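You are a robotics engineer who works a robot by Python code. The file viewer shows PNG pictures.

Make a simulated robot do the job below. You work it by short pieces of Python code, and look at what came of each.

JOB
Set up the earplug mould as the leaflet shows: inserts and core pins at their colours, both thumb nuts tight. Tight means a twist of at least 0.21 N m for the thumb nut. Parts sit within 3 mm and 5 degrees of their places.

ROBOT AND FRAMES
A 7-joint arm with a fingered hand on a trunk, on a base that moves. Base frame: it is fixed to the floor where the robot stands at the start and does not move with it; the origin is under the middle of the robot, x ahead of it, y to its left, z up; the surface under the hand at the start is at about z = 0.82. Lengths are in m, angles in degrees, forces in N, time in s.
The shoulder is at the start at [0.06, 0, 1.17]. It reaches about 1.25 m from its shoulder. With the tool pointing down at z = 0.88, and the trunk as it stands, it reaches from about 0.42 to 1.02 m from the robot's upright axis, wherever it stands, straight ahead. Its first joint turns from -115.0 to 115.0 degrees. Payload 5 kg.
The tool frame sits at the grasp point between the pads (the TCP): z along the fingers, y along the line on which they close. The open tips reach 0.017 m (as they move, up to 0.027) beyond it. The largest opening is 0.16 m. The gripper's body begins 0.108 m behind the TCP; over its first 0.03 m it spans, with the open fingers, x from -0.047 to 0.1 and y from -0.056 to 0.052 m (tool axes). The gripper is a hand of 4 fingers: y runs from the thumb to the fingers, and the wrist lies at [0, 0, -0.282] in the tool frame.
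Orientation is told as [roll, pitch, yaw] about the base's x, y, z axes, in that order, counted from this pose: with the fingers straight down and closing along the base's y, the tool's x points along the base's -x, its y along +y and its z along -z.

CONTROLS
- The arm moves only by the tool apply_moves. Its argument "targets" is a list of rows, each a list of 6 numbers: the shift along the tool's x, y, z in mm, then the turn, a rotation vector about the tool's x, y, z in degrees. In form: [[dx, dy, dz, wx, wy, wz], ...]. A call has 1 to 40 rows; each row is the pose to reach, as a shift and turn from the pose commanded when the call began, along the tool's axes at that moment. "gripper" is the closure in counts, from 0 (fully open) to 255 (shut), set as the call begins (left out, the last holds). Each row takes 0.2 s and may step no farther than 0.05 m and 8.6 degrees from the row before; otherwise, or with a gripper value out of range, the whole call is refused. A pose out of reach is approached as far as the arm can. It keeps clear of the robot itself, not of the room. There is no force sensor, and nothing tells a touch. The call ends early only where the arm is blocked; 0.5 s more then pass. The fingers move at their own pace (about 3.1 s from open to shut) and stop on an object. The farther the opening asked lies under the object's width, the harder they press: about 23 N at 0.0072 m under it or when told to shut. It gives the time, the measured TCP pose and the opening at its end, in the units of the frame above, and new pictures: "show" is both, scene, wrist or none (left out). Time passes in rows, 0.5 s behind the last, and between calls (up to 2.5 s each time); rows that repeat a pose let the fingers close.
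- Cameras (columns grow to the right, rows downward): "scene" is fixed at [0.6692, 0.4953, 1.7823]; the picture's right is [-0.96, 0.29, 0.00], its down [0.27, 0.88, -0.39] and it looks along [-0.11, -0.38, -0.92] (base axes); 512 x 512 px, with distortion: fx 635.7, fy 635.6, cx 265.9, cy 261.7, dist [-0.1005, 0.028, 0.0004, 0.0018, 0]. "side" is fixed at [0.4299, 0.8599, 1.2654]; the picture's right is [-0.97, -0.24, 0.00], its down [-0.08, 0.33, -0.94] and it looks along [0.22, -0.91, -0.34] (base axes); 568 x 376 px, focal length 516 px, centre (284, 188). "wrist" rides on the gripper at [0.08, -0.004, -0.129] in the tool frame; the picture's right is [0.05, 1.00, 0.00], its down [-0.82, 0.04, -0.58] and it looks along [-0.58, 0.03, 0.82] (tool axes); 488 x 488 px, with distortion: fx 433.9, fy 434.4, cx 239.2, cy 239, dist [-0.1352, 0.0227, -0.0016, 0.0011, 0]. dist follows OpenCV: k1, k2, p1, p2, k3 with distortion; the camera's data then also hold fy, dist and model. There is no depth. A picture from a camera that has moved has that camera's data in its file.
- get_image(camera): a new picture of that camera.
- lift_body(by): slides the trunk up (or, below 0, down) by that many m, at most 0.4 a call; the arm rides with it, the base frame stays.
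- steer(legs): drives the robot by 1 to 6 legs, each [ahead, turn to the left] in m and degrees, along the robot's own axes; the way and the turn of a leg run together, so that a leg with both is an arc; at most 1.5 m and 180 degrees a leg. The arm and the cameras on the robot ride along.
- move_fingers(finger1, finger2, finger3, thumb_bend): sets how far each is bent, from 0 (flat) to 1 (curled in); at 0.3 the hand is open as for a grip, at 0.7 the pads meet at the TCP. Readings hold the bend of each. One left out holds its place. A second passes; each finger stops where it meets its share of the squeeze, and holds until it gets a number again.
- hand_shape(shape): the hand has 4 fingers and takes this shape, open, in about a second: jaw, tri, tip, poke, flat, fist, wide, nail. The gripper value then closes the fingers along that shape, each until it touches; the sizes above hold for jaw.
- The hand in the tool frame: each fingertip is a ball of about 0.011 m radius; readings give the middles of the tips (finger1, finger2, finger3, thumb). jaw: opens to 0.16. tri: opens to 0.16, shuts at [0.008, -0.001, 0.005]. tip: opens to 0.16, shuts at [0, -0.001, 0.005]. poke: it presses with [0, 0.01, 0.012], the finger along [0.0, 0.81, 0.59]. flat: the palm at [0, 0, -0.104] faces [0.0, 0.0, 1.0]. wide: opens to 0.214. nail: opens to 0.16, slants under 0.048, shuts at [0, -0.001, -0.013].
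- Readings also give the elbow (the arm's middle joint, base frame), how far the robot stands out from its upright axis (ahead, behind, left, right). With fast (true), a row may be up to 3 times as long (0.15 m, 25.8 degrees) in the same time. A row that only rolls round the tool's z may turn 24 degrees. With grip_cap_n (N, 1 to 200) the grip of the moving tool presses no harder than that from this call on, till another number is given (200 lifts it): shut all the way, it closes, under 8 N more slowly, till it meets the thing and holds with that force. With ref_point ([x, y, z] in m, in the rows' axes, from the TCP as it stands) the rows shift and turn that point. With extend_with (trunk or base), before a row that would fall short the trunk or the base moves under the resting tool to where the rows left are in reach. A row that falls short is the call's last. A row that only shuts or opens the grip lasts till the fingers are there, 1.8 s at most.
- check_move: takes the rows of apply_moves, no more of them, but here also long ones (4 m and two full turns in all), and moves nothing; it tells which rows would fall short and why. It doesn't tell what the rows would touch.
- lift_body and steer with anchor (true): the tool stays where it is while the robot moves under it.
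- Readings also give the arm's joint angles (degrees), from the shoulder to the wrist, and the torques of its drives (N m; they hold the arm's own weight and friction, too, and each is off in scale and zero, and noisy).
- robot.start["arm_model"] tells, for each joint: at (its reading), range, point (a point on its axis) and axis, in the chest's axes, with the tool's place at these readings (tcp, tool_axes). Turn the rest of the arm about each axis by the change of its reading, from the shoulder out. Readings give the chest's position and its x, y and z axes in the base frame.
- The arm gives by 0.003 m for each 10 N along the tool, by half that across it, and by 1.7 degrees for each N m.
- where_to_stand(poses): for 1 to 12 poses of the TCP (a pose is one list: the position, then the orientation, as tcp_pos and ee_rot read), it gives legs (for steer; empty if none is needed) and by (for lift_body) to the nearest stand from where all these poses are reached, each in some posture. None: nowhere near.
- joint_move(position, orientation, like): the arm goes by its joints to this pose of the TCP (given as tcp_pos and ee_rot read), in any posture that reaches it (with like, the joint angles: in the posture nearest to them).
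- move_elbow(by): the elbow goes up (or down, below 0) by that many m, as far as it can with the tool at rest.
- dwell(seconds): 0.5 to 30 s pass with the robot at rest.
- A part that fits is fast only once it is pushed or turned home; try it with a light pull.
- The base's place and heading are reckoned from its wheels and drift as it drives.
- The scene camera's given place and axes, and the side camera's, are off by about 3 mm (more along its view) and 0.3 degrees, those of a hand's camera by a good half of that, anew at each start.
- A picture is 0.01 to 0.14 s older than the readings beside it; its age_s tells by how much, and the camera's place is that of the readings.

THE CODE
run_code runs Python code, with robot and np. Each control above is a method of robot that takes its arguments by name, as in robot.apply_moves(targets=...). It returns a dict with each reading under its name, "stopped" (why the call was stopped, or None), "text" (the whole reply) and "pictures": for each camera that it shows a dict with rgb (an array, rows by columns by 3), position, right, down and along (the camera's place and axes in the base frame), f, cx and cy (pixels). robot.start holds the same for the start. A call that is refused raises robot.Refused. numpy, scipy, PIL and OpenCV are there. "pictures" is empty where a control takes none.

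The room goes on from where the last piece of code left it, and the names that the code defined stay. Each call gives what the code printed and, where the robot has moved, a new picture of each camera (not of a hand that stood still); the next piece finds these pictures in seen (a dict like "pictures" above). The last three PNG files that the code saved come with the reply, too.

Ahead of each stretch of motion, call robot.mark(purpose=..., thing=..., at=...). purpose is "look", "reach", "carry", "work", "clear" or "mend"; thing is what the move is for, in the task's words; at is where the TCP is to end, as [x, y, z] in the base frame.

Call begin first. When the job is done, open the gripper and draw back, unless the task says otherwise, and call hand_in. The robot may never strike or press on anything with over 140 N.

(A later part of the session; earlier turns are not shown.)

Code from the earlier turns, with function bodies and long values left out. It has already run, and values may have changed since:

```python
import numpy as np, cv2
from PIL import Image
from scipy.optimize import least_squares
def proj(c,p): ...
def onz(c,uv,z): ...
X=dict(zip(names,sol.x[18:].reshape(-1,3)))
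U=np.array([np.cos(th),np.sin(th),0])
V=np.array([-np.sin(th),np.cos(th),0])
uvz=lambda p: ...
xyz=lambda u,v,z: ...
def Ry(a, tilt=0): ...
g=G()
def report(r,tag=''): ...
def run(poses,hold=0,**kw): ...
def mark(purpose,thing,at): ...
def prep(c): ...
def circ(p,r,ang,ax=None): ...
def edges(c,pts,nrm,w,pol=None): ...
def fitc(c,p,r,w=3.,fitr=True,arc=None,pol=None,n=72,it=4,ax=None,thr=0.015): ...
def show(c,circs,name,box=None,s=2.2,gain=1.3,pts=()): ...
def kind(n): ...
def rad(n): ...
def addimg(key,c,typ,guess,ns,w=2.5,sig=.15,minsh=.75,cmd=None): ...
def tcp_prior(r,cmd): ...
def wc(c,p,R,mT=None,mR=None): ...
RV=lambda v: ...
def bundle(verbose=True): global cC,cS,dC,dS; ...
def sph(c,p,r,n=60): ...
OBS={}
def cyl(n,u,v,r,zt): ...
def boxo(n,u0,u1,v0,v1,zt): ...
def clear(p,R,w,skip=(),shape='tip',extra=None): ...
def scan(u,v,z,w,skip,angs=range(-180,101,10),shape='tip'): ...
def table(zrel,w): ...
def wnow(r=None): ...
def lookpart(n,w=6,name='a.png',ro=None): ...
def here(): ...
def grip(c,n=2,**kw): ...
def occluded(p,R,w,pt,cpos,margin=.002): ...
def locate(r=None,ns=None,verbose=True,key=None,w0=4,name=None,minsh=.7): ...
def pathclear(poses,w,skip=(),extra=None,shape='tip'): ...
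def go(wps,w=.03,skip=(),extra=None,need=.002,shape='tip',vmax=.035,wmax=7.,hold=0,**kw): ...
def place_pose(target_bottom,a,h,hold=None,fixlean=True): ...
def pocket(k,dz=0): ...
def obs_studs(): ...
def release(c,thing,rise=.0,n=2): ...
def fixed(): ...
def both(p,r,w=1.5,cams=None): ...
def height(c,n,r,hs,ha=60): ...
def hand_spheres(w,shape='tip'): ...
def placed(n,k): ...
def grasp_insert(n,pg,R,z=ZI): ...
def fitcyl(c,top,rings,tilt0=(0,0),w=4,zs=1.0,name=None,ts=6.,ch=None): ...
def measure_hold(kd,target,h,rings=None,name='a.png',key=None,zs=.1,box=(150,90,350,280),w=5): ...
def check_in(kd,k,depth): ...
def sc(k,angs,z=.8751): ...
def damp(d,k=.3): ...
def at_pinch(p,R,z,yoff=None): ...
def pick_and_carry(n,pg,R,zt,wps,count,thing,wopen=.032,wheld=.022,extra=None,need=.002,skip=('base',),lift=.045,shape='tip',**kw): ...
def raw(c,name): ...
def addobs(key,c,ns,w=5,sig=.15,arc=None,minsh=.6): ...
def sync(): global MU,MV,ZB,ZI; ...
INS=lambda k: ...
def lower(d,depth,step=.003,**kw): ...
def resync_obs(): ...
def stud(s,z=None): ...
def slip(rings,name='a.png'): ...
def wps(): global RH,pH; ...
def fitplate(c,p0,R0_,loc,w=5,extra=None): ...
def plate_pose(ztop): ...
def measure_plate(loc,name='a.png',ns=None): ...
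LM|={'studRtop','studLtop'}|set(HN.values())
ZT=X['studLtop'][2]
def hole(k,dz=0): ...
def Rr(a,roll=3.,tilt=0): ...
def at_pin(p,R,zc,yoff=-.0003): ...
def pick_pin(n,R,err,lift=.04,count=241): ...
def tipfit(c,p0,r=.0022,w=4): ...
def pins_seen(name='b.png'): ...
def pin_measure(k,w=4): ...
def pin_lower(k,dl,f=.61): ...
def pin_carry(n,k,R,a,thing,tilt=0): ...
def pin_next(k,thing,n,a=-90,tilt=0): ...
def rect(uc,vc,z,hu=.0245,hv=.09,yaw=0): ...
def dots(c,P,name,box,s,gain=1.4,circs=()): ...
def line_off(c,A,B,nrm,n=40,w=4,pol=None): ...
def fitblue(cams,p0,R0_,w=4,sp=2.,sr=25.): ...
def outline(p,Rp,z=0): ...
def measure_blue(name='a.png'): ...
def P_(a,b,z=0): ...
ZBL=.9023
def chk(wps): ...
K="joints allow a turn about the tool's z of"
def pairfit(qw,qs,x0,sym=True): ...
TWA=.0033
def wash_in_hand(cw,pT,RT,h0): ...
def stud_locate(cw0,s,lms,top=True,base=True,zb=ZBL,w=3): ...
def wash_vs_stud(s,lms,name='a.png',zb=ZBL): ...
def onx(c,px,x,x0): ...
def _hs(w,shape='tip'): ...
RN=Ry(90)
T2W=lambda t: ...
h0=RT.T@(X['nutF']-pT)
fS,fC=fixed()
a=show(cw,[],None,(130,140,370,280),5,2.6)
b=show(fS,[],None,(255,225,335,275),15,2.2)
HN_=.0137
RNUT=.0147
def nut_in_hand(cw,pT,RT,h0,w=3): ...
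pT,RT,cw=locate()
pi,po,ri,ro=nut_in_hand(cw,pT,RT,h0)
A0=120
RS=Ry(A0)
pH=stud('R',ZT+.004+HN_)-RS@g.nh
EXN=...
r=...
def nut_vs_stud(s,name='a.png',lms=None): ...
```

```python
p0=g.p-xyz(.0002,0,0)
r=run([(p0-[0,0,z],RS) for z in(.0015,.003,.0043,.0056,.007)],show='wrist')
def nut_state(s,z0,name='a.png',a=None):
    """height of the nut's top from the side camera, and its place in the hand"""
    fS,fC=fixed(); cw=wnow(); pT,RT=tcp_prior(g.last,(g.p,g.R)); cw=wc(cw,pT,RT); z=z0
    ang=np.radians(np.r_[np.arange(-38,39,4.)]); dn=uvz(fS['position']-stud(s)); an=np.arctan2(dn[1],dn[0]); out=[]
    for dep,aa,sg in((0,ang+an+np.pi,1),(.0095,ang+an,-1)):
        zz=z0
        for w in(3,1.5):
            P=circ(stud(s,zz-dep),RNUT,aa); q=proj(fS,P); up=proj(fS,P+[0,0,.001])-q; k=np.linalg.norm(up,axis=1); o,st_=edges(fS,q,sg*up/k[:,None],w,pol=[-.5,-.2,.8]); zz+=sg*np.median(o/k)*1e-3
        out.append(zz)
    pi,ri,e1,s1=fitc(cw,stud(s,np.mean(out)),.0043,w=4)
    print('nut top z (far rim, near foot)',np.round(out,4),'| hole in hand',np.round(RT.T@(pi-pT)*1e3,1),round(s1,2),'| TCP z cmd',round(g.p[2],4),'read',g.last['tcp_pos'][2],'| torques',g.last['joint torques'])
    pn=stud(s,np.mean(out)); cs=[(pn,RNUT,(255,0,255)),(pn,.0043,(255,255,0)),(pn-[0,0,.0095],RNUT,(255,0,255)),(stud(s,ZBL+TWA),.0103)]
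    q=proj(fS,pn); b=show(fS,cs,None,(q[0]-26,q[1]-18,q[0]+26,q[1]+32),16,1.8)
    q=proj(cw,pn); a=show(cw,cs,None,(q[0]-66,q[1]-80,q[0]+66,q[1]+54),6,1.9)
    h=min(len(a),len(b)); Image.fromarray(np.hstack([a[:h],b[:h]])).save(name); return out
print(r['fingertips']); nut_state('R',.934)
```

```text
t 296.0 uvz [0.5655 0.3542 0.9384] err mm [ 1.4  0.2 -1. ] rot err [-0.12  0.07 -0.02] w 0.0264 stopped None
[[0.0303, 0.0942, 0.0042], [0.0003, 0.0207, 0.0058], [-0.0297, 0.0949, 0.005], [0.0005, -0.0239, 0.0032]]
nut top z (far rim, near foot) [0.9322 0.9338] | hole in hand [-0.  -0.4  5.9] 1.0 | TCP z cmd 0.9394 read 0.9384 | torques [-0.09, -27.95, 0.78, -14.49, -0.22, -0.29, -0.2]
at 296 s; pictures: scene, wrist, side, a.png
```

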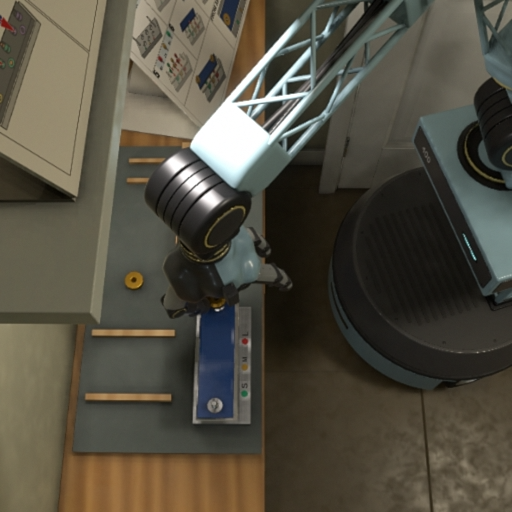

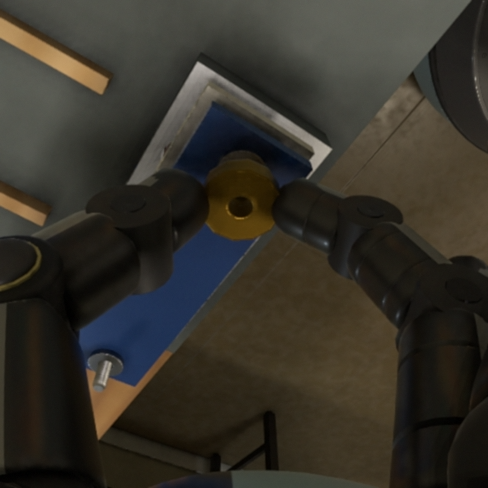

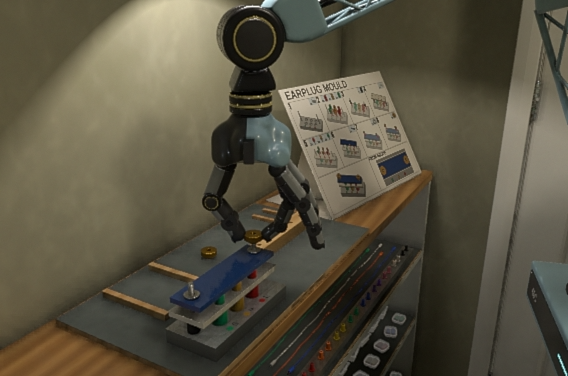

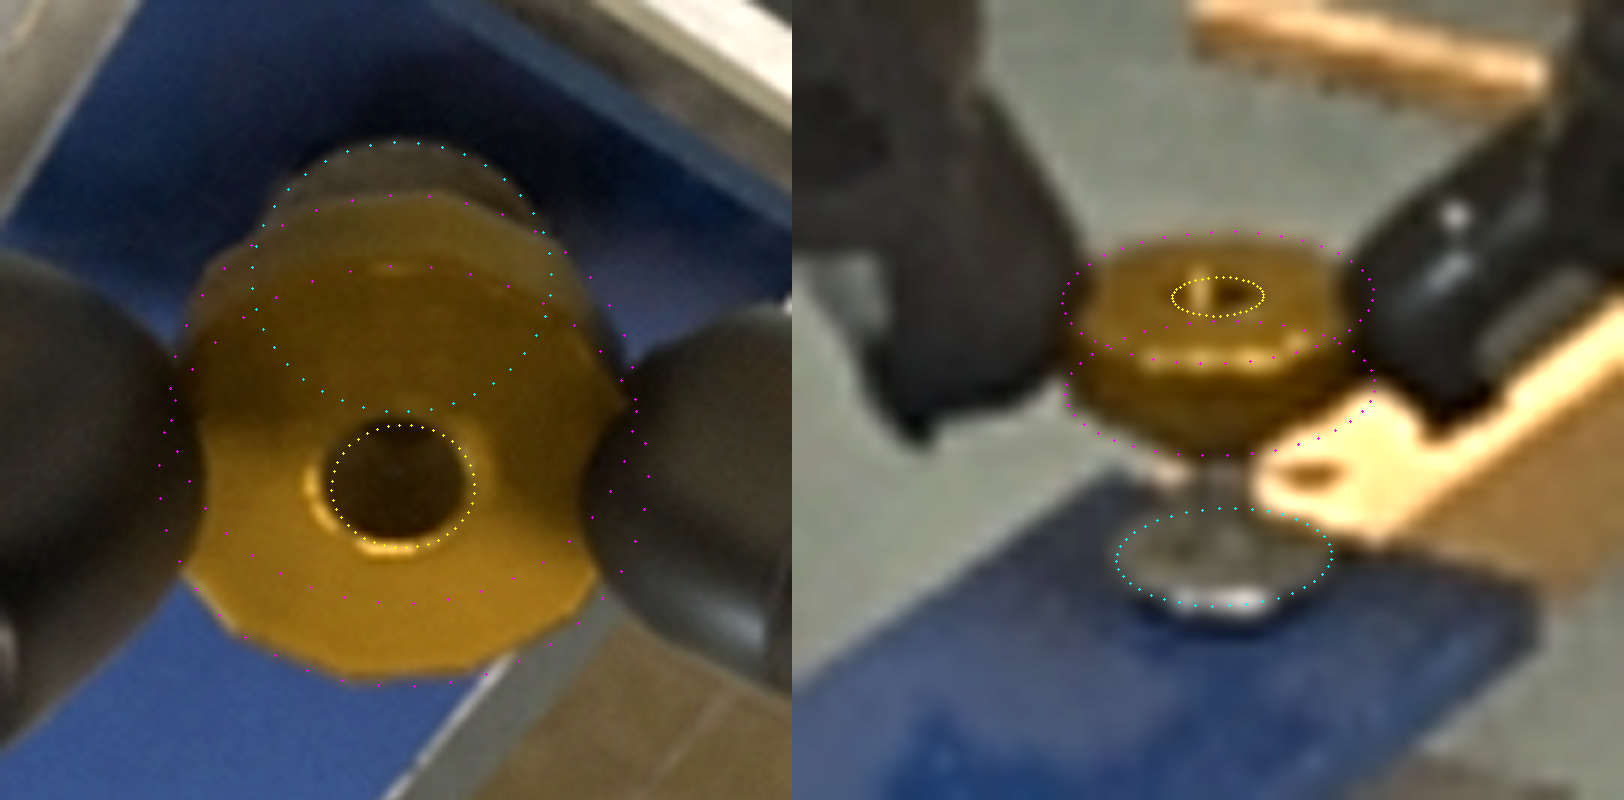

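```python
zn=.933
for i in range(3):
    p0=g.p.copy(); r=run([(p0-[0,0,z],RS) for z in(.002,.0038)],show='wrist')
    out=nut_state('R',zn-.003); z2=np.mean(out); print('went down',round((zn-z2)*1e3,1)); 
    stop=zn-z2<.0028; zn=z2
    if stop: break
print(r['fingertips'])
```

```text
t 296.6 uvz [0.5651 0.3547 0.9346] err mm [ 1.   0.7 -1. ] rot err [-0.12  0.07 -0.02] w 0.0264 stopped None
nut top z (far rim, near foot) [0.929  0.9296] | hole in hand [ 0.1 -0.4  5.8] 1.0 | TCP z cmd 0.9356 read 0.9346 | torques [-0.36, -28.32, 0.78, -14.94, -0.28, -0.36, -0.09]
went down 3.7
 t 297.5 uvz [0.5646 0.355  0.9312] err mm [ 0.5  1.  -0.6] rot err [-0.12  0.07 -0.02] w 0.0264 stopped None
nut top z (far rim, near foot) [0.9253 0.9266] | hole in hand [ 0.2 -0.4  5.5] 0.88 | TCP z cmd 0.9318 read 0.9312 | torques [-0.33, -27.4, 0.55, -15.23, -0.23, -0.42, -0.19]
went down 3.3
 t 298.2 uvz [0.5632 0.3542 0.9294] err mm [-0.9  0.2  1.4] rot err [-0.1  -0.02 -0.02] w 0.0265 stopped None
nut top z (far rim, near foot) [0.9241 0.9188] | hole in hand [-1.5 -0.1  7.2] 0.67 | TCP z cmd 0.928 read 0.9294 | torques [-0.39, -25.68, -0.21, -12.36, -0.18, -0.35, -0.1]
went down 4.5
[[0.0303, 0.0942, 0.0042], [0.0003, 0.0207, 0.0058], [-0.0297, 0.0949, 0.005], [0.0005, -0.0239, 0.0032]]
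at 298 s; pictures: scene, wrist, side, a.png
```

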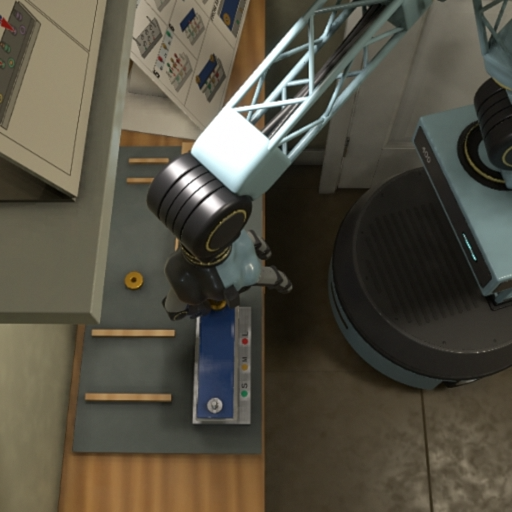

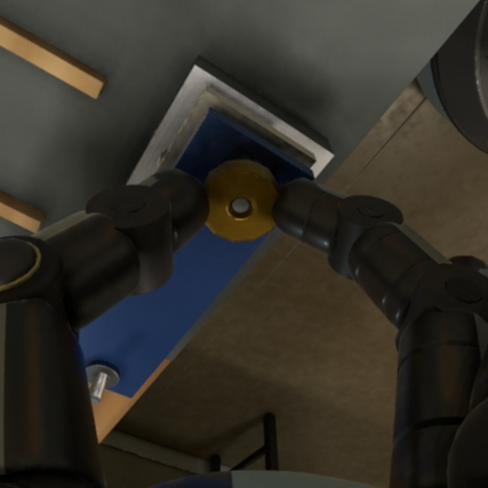

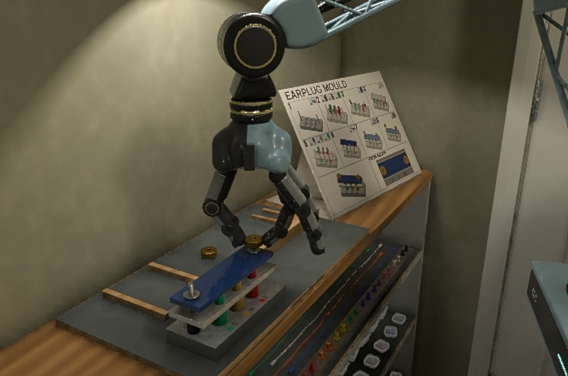

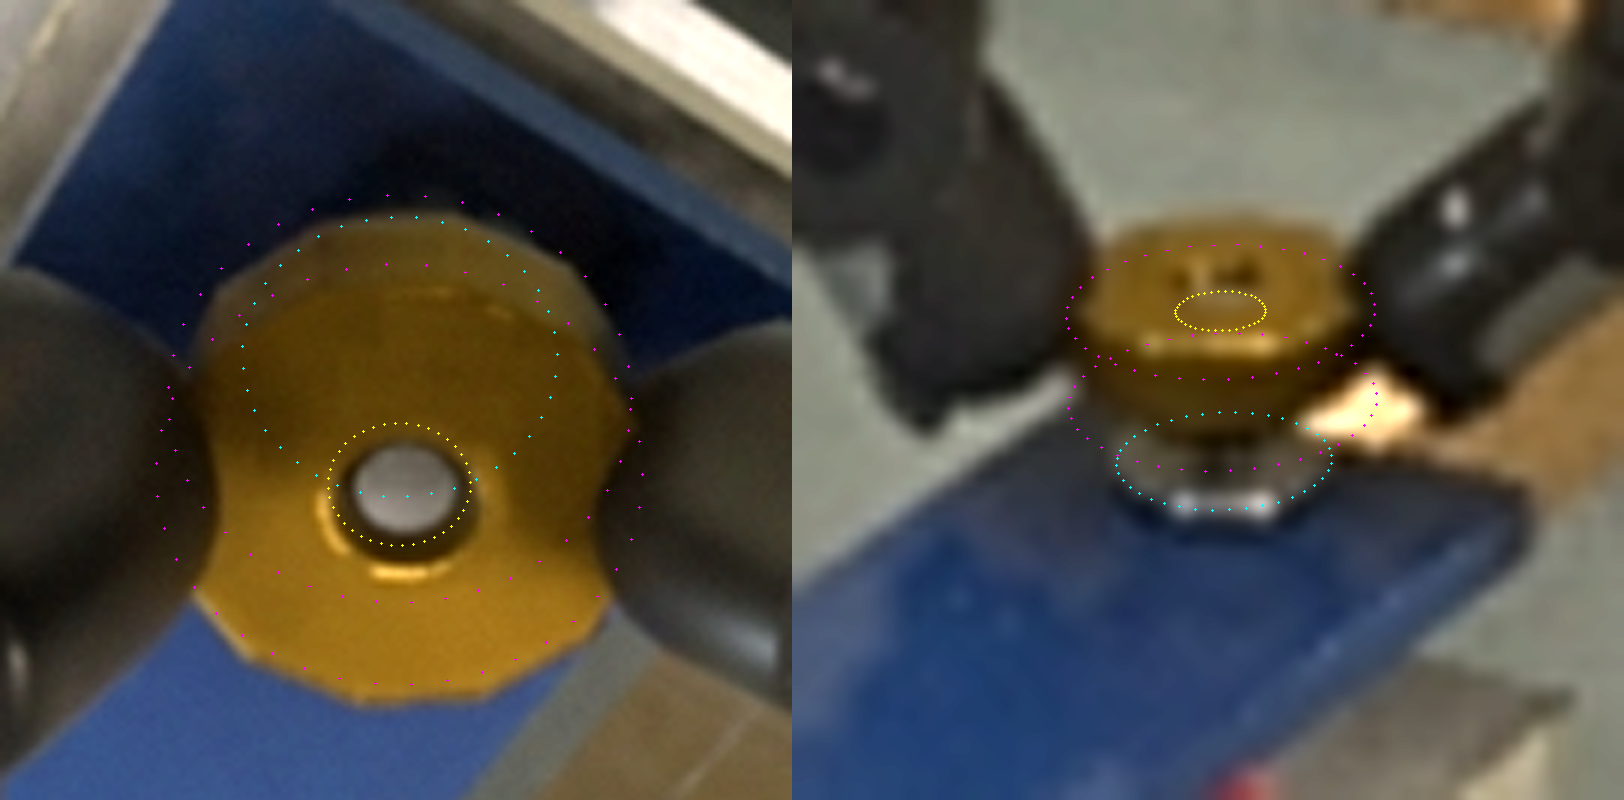

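```python
mark('work','thumb nut',g.p-[0,0,.004])
g.a=120
def turn(da,dz=0.,step=22.,**kw):
    n=int(np.ceil(abs(da)/step)); w=np.ones(n+1) if n>2 else np.ones(n)
    if n>2: w[0]=.5; w[-1]=.5
    t=np.cumsum(w)/w.sum(); p0=g.p.copy(); a0=g.a
    rows=[[0,0,float(dz*1e3*k),0,0,float(-da*k)] for k in t]
    r=robot.apply_moves(targets=rows,**kw); g.a=a0+da; g.p=p0-[0,0,dz]; g.R=Ry(g.a); report(r)
    if r['stopped']: print(r['text'])
    return r
print(np.abs(g.R-Ry(120)).max())
r=turn(-120,0,show='wrist')
print(r['fingertips'],r.get(K),r['joint angles']); nut_state('R',.9235)
```

```text
0.0
 t 300.1 uvz [0.5655 0.3551 0.9297] err mm [1.4 1.1 1.7] rot err [ 0.35 -0.21 -0.22] w 0.0268 stopped None
[[0.0303, 0.0942, 0.0042], [0.0003, 0.0207, 0.0058], [-0.0297, 0.0949, 0.005], [0.0005, -0.0239, 0.0032]] [200.0, -130.0] [-3.3, 15.7, 16.3, 100.2, -4.6, 64.4, -52.1]
nut top z (far rim, near foot) [0.9237 0.9187] | hole in hand [-0.8 -0.   7.7] 1.0 | TCP z cmd 0.928 read 0.9297 | torques [0.45, -27.85, -2.09, -13.2, -0.43, 0.24, -0.08]
at 300 s; pictures: scene, wrist, side, a.png
```

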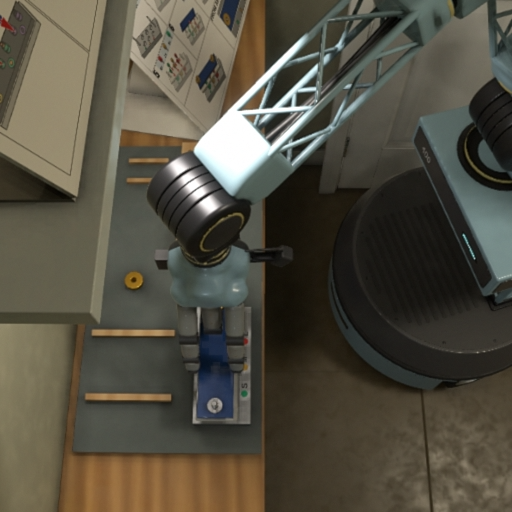

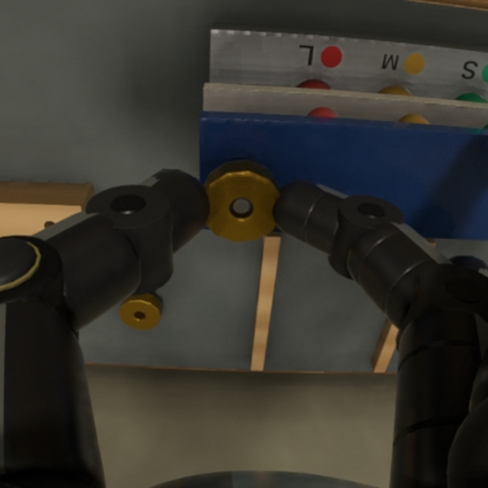

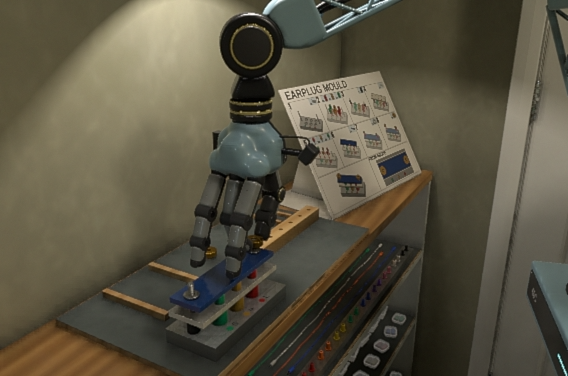

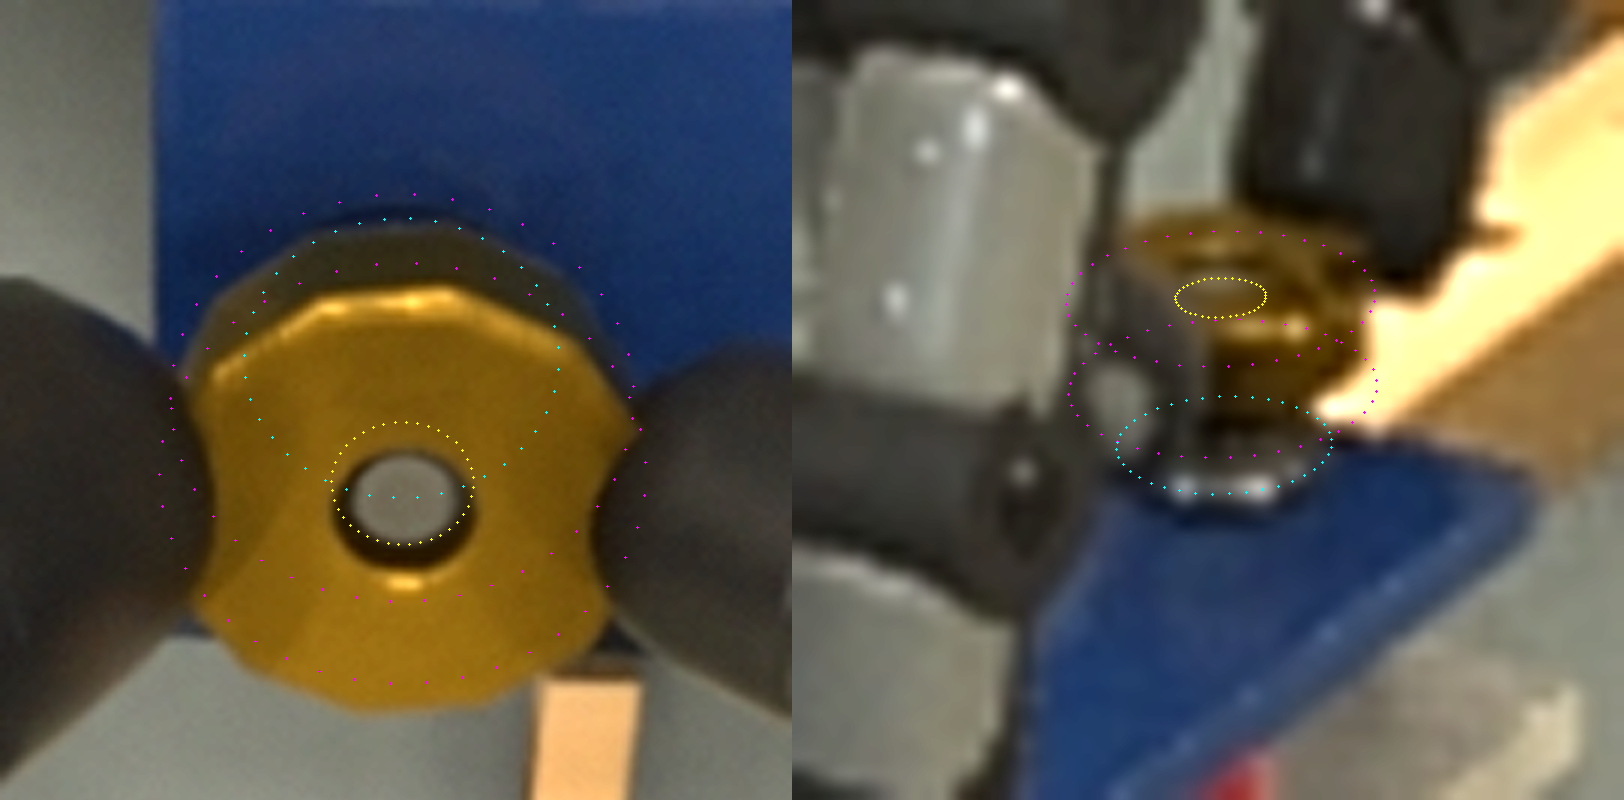

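```python
def nut_gauge(s,zn,cw=None,name='a.png',verbose=True):
    """nut top over stud tip, and the nut's turn and place in the hand, from the wrist picture"""
    pT,RT=tcp_prior(g.last,(g.p,g.R)); cw=wc(wnow() if cw is None else cw,pT,RT)
    ps,rs,e0,s0=fitc(cw,stud(s,ZT),.0033,w=4,pol=[.3,0,-.9]); ps,rs,e0,s0=fitc(cw,ps,rs,w=1.5,pol=[.3,0,-.9])
    dn=uvz(cw['position']-ps); an=np.arctan2(dn[1],dn[0])
    # 12-gon rim: far side of the top face; the hole's far side and flanks
    def poly(z,ph,aa,rf):
        rr=rf/np.cos(((aa-ph+np.pi/12)%(np.pi/6))-np.pi/12); return np.r_[ps[:2],z]+rr[:,None]*(np.cos(aa)[:,None]*U+np.sin(aa)[:,None]*V)
    aa=an+np.pi+np.radians(np.arange(-48,49,2.)); z=zn
    q=proj(cw,poly(z,0,aa,RNUT)*0+circ(np.r_[ps[:2],z],RNUT,aa)); nr=q-proj(cw,np.r_[ps[:2],z]); nr/=np.linalg.norm(nr,axis=1)[:,None]
    o,st_=edges(cw,q,nr,5,pol=[-.7,-.3,.6]); E=q+o[:,None]*nr; best=None
    for ph in np.radians(np.arange(0,30,5.)):
        def f(x):
            P=np.array([onz(cw,e,x[0]) for e in E])-np.r_[ps[:2],x[0]]; a_=np.arctan2(P@V,P@U)
            return (np.hypot(P@U,P@V)*np.cos(((a_-x[1]+np.pi/12)%(np.pi/6))-np.pi/12)-.0145)*1e3
        so=least_squares(f,[z,ph],x_scale=[1e-3,.1],loss='cauchy',f_scale=.1)
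        if best is None or so.cost<best.cost: best=so
    z,ph=best.x
    ph_h=(np.degrees(ph)-g.a+15)%30-15
    ph2,rh,e1,s1=fitc(cw,np.r_[ps[:2],z],.0043,w=2,arc=[(np.degrees(an)+70,np.degrees(an)+290)],pol=[.7,.5,0])
    ray=ph2-cw['position']; k=(ps-ph2)[:2]@ray[:2]/(ray[:2]@ray[:2]); zh=z+k*ray[2]
    if verbose: print('nut top: by rim %.4f (fit %.2f) by hole %.4f (r %.2f, %.2f) | flats in hand %.1f deg | stud r %.2f %.2f off'%(z,np.median(abs(best.fun)),zh,rh*1e3,s1,ph_h,rs*1e3,s0),np.round(uvz(ps-stud(s))[:2]*1e3,1),'| t7',g.last['joint torques'][6])
    if name:
        q=proj(cw,np.r_[ps[:2],z]); dots(cw,poly(z,ph,np.radians(np.arange(0,360,3.)),.0145),name,(q[0]-66,q[1]-70,q[0]+66,q[1]+54),6,1.8,[(ps,rs),(ph2,rh,(255,0,255))])
    return z,zh,ph_h
print(nut_gauge('R',.924,name='b.png'))
r=turn(-205,0,show='wrist')
print(r['fingertips'],r.get(K),r['joint angles'],r['joint torques']); print(nut_gauge('R',.9232))
```

```text
Traceback (most recent call last):
  File "code128", line 26, in <module>
    print(nut_gauge('R',.924,name='b.png'))
          ~~~~~~~~~^^^^^^^^^^^^^^^^^^^^^^^
  File "code128", line 16, in nut_gauge
    so=least_squares(f,[z,ph],x_scale=[1e-3,.1],loss='cauchy',f_scale=.1)
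  File "code128", line 14, in f
    P=np.array([onz(cw,e,x[0]) for e in E])-np.r_[ps[:2],x[0]]; a_=np.arctan2(P@V,P@U)
                ~~~^^^^^^^^^^^
  File "code2", line 20, in onz
    d=ray(c,uv); return c['position']+d*(z-c['position'][2])/d[2]
TypeError: 'numpy.ndarray' object is not callable
at 300 s; pictures: none, as the robot has not moved
```

```python
def ray(c,uv):
    Km=np.array([[c['f'],0,c['cx']],[0,c.get('fy',c['f']),c['cy']],[0,0,1.]]); D=np.array(c.get('dist',[0,0,0,0,0]),float)
    x=cv2.undistortPointsIter(np.array(uv,float).reshape(1,1,2),Km,D,None,None,(cv2.TERM_CRITERIA_COUNT|cv2.TERM_CRITERIA_EPS,30,1e-10)).ravel()
    d=np.array(c['right'])*x[0]+np.array(c['down'])*x[1]+np.array(c['along']); return d/np.linalg.norm(d)
cw=wnow(); fS,fC=fixed()
for c_ in(cw,fS,fC): print(proj(c_,onz(c_,(60,100),.85)))
print(nut_gauge('R',.924,name='b.png'))
```

```text
[ 60. 100.]
[ 60. 100.]
[ 60. 100.]
nut top: by rim 0.9240 (fit 0.04) by hole 0.9240 (r 4.29, 1.00) | flats in hand 7.5 deg | stud r 3.08 1.00 off [0.2 0.2] | t7 -0.08
(np.float64(0.9239646103167122), np.float64(0.9239877534296154), np.float64(7.5044861458019945))
at 300 s; pictures: b.png
```

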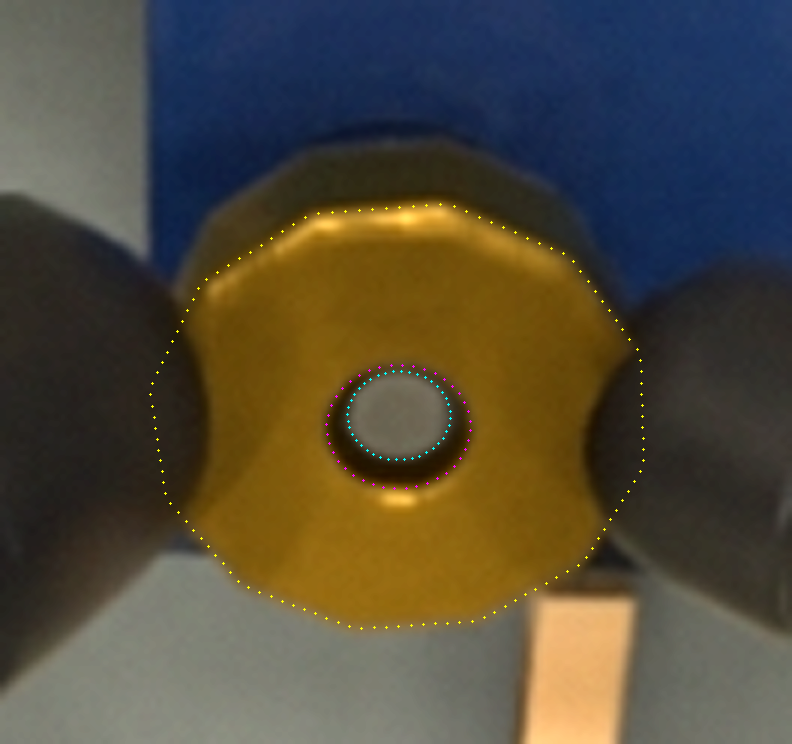

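```python
r=turn(-198,0,show='wrist')
print(r['fingertips'],r.get(K),r['joint angles'],r['joint torques']); print(nut_gauge('R',.9232))
```

```text
t 302.8 uvz [0.5643 0.3549 0.9287] err mm [0.2 0.9 0.7] rot err [ 0.08 -0.06 -0.52] w 0.0268 stopped None
[[0.0303, 0.0942, 0.0042], [0.0003, 0.0207, 0.0058], [-0.0297, 0.0949, 0.005], [0.0005, -0.0239, 0.0032]] [0.0, -330.0] [-27.1, 15.6, -12.4, 100.2, 3.8, 64.6, 138.6] [-0.95, -26.55, -2.94, -13.93, -0.26, -0.24, -0.1]
nut top: by rim 0.9228 (fit 0.05) by hole 0.9231 (r 4.84, 0.82) | flats in hand 7.2 deg | stud r 3.13 1.00 off [0.  0.4] | t7 -0.1
(np.float64(0.9227786857920808), np.float64(0.9230800324026853), np.float64(7.183547090264113))
at 303 s; pictures: scene, wrist, side, a.png
```

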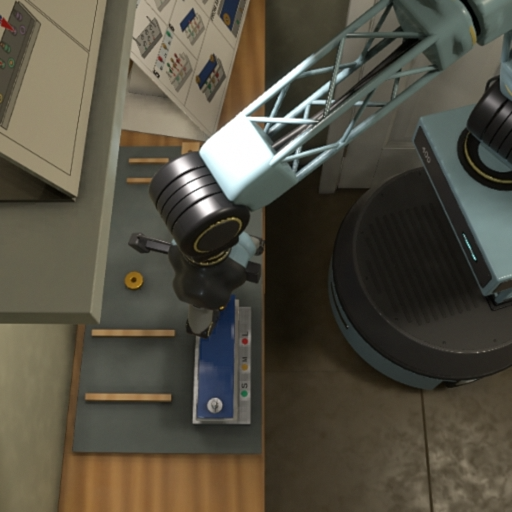

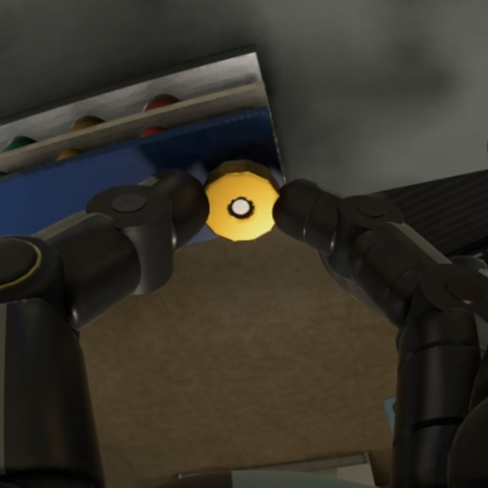

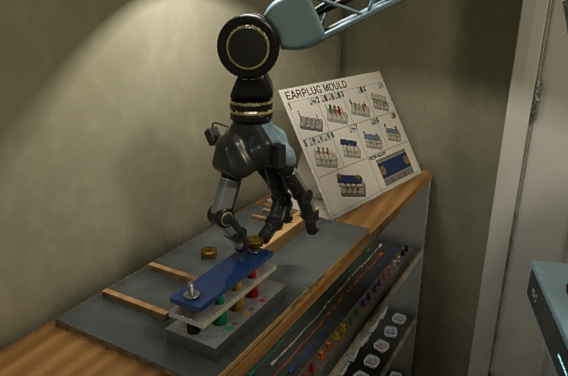

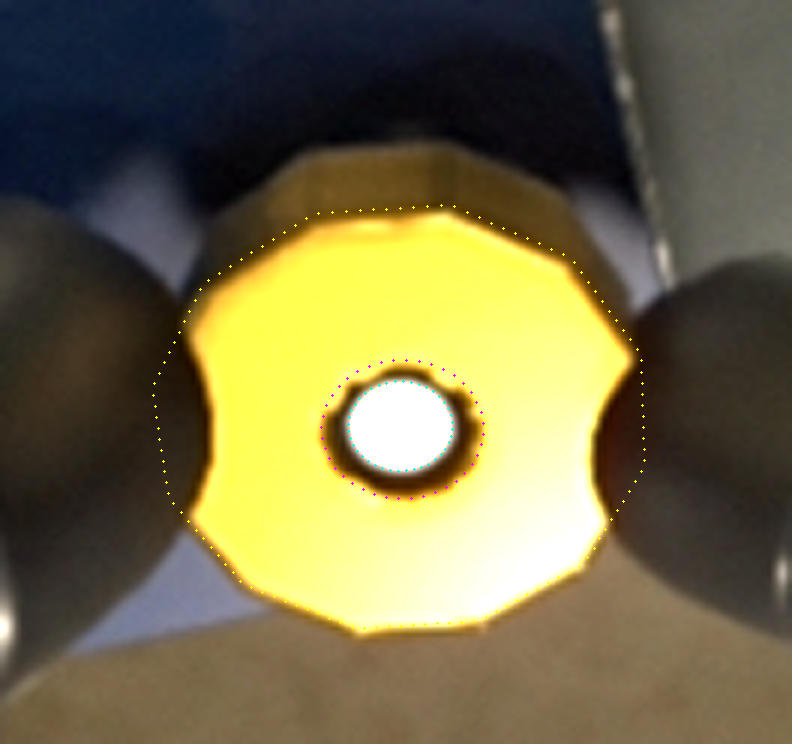

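```python
def turn(da,dz=0.,step=23.,pre=0,post=0,dxy=(0,0),**kw):
    n=int(np.ceil(abs(da)/step)); w=np.ones(n+1) if n>2 else np.ones(n)
    if n>2: w[0]=.5; w[-1]=.5
    t=np.cumsum(w)/w.sum(); p0=g.p.copy(); a0=g.a; sh=g.R.T@xyz(dxy[0],dxy[1],-dz)*1e3
    rows=[[0.]*6]*pre+[[float(sh[0]*k),float(sh[1]*k),float(sh[2]*k),0,0,float(-da*k)] for k in t]; rows+=[rows[-1]]*post
    r=robot.apply_moves(targets=rows,**kw); g.a=a0+da; g.p=p0+xyz(dxy[0],dxy[1],-dz); g.R=Ry(g.a); report(r)
    if r['stopped']: print(r['text'])
    return r
try:
    r=turn(307,.0015,pre=2,gripper=196,show='wrist'); g.dzok=True
except robot.Refused as ex:
    print('refused',ex); g.dzok=False
    r=turn(307,0,pre=2,gripper=196,show='wrist')
print(r['fingertips'],r.get(K),r['joint torques']); print(nut_gauge('R',.923))
```

```text
t 307.9 uvz [0.5646 0.3541 0.9252] err mm [ 0.5  0.1 -1.3] rot err [-0.1   0.1   0.28] w 0.0358 stopped None
[[0.0301, 0.1242, -0.0147], [-0.0003, 0.0285, 0.0062], [-0.0298, 0.1239, -0.0146], [0.0005, -0.0315, 0.0054]] [300.0, -20.0] [-0.43, -27.77, 0.99, -14.93, -0.16, -0.37, -0.12]
nut top: by rim 0.9235 (fit 0.07) by hole 0.9237 (r 4.31, 1.00) | flats in hand 1.1 deg | stud r 3.06 1.00 off [ 0.5 -0.3] | t7 -0.12
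(np.float64(0.9234604791589581), np.float64(0.92372084656664), np.float64(1.1319141211538124))
at 308 s; pictures: scene, wrist, side, a.png
```

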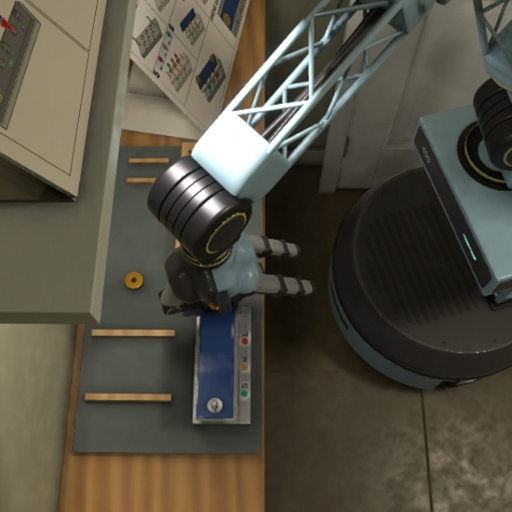

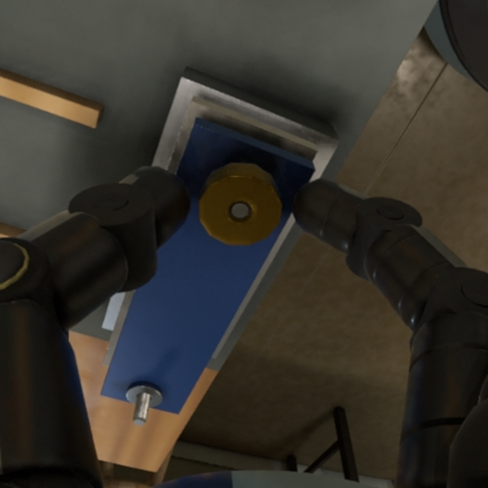

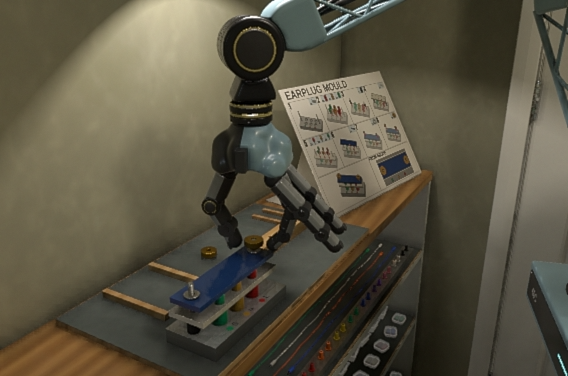

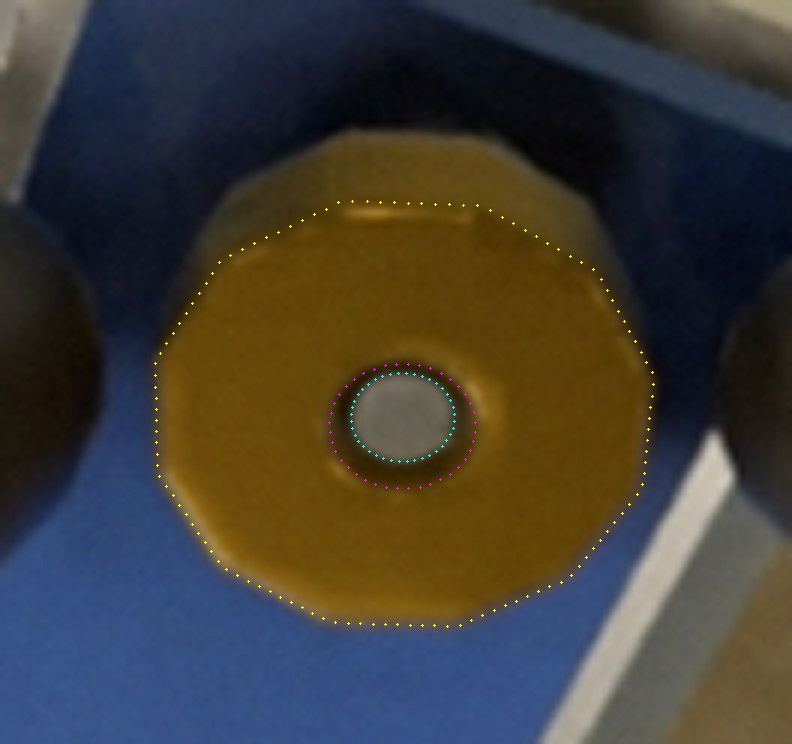

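```python
r=turn(-300,.001,pre=2,gripper=221,show='wrist')
print(r['fingertips'],r.get(K),r['joint torques']); z1=nut_gauge('R',.9225,name='b.png')
da=300+z1[2] if abs(z1[2])<8 else 300
r=turn(round(da),.0003,pre=2,gripper=196,show='wrist')
z2=nut_gauge('R',.9225); print(g.a); nut_state('R',z2[0],name='c.png')
```

```text
t 313.0 uvz [0.565  0.3551 0.9243] err mm [ 0.9  1.1 -1.2] rot err [ 0.05  0.09 -0.02] w 0.0242 stopped None
[[0.0306, 0.0949, 0.0038], [0.0001, 0.022, 0.0062], [-0.0298, 0.094, 0.0038], [0.0, -0.0241, 0.0039]] [0.0, -320.0] [-0.42, -30.84, -2.15, -16.18, -0.17, -0.61, -0.16]
nut top: by rim 0.9218 (fit 0.04) by hole 0.9226 (r 4.60, 0.78) | flats in hand -1.0 deg | stud r 3.16 1.00 off [-0.3 -0.2] | t7 -0.16
 t 318.3 uvz [0.5632 0.3537 0.9259] err mm [-0.9 -0.3  0.7] rot err [-0.    0.1   0.28] w 0.0373 stopped None
nut top: by rim 0.9225 (fit 0.06) by hole 0.9227 (r 4.30, 1.00) | flats in hand -0.8 deg | stud r 3.08 1.00 off [-0.3 -0.6] | t7 -0.22
108
nut top z (far rim, near foot) [0.9222 0.9209] | hole in hand [-0.5 -0.4  4. ] 1.0 | TCP z cmd 0.9252 read 0.9259 | torques [-0.21, -28.23, 0.25, -14.32, 0.05, -0.29, -0.22]
at 318 s; pictures: scene, wrist, side, b.png, a.png, c.png
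```

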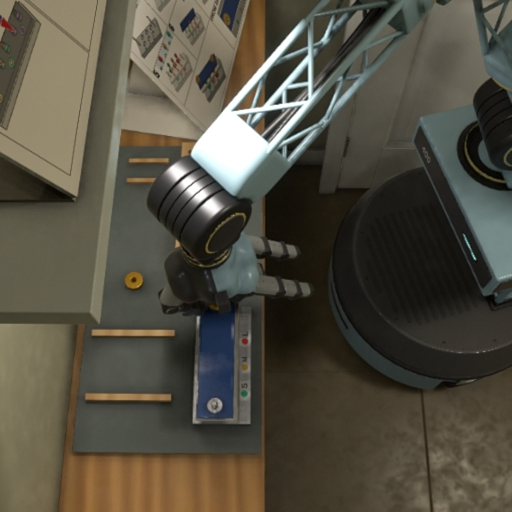

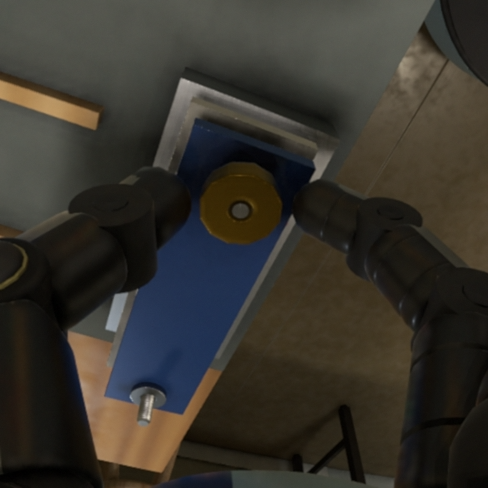

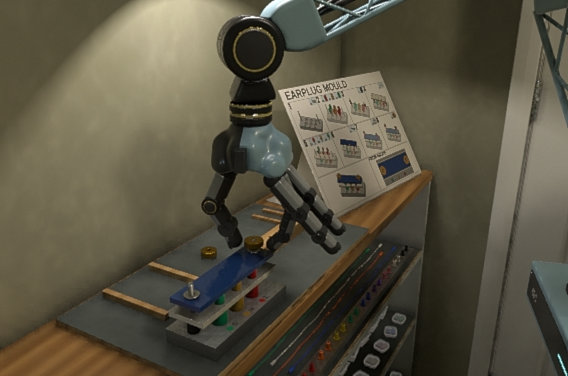

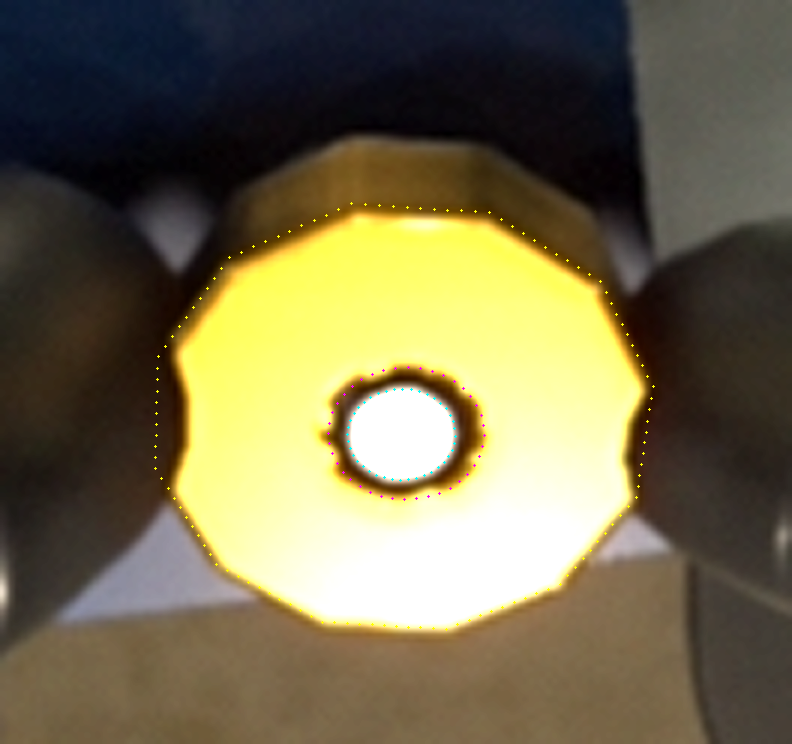

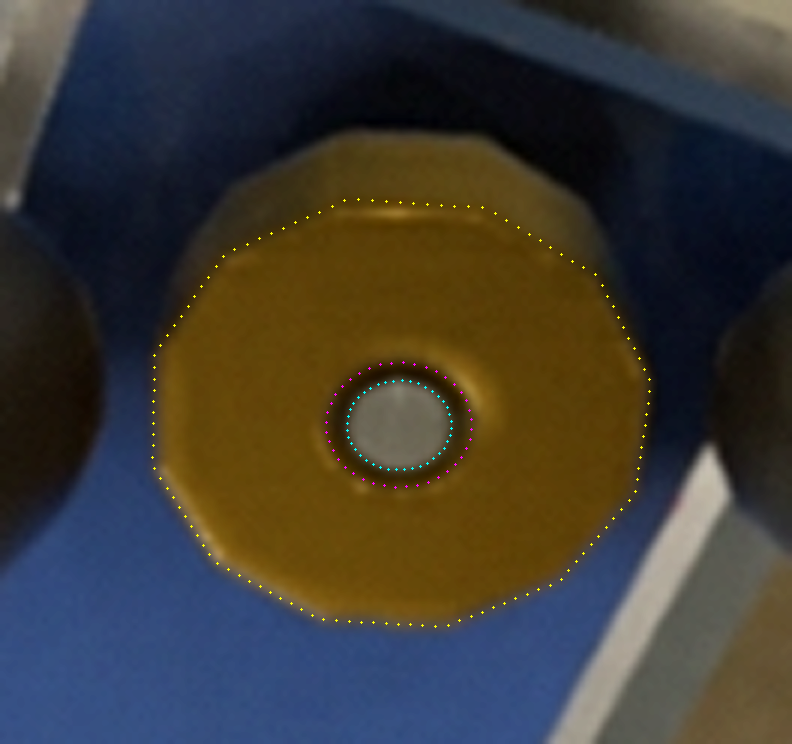

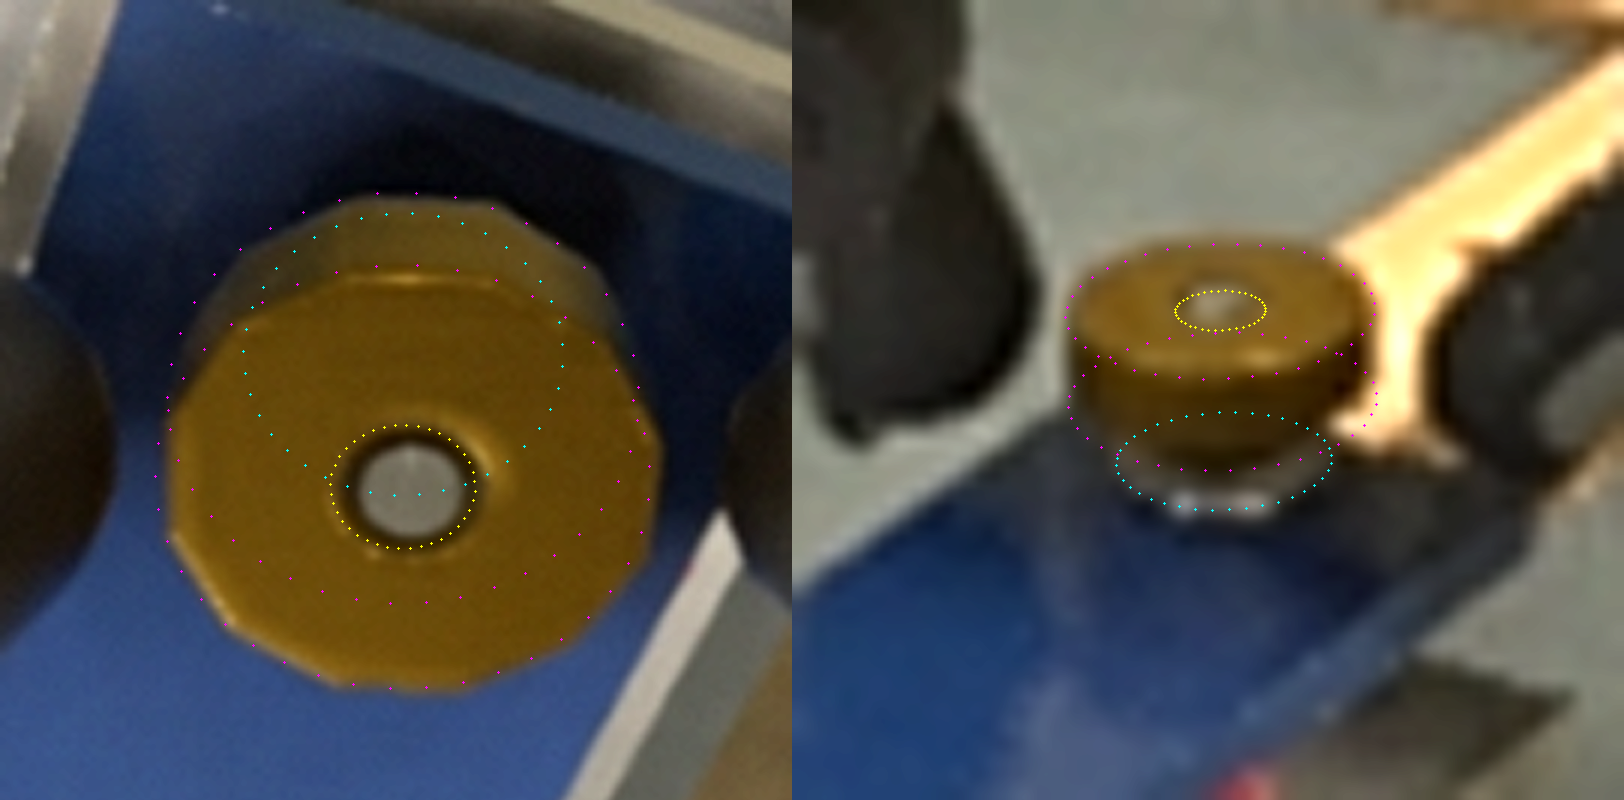

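```python
def stroke(s,zn,da=-300,cap=10,up=.0004):
    r=turn(da,.00125*abs(da)/360,pre=2,gripper=221,grip_cap_n=cap,show='wrist')
    z1=nut_gauge(s,zn-.001,name='b.png'); print(r['joint torques'])
    back=-da+(z1[2] if abs(z1[2])<8 else 0)
    r=turn(round(back),-up,pre=2,gripper=196,show='wrist')
    z2=nut_gauge(s,zn-.001); print('a',g.a,'z cmd',round(g.p[2],4)); return z2
z3=stroke('R',.9226)
```

```text
t 323.1 uvz [0.5641 0.3543 0.9263] err mm [0.  0.4 2.2] rot err [ 0.01  0.22 -0.02] w 0.0269 stopped None
nut top: by rim 0.9210 (fit 0.04) by hole 0.9215 (r 4.80, 0.75) | flats in hand 6.4 deg | stud r 3.12 1.00 off [-0.8 -0.4] | t7 -0.08
[0.03, -29.1, -3.7, -14.82, -0.47, -0.42, -0.08]
 t 328.3 uvz [0.5638 0.3544 0.9267] err mm [-0.3  0.4  2.2] rot err [0.09 0.11 0.38] w 0.0374 stopped None
nut top: by rim 0.9214 (fit 0.06) by hole 0.9217 (r 4.40, 1.00) | flats in hand -0.4 deg | stud r 3.02 0.99 off [-0.5  0.5] | t7 -0.19
a 114 z cmd 0.9245
at 328 s; pictures: scene, wrist, side, b.png, a.png
```

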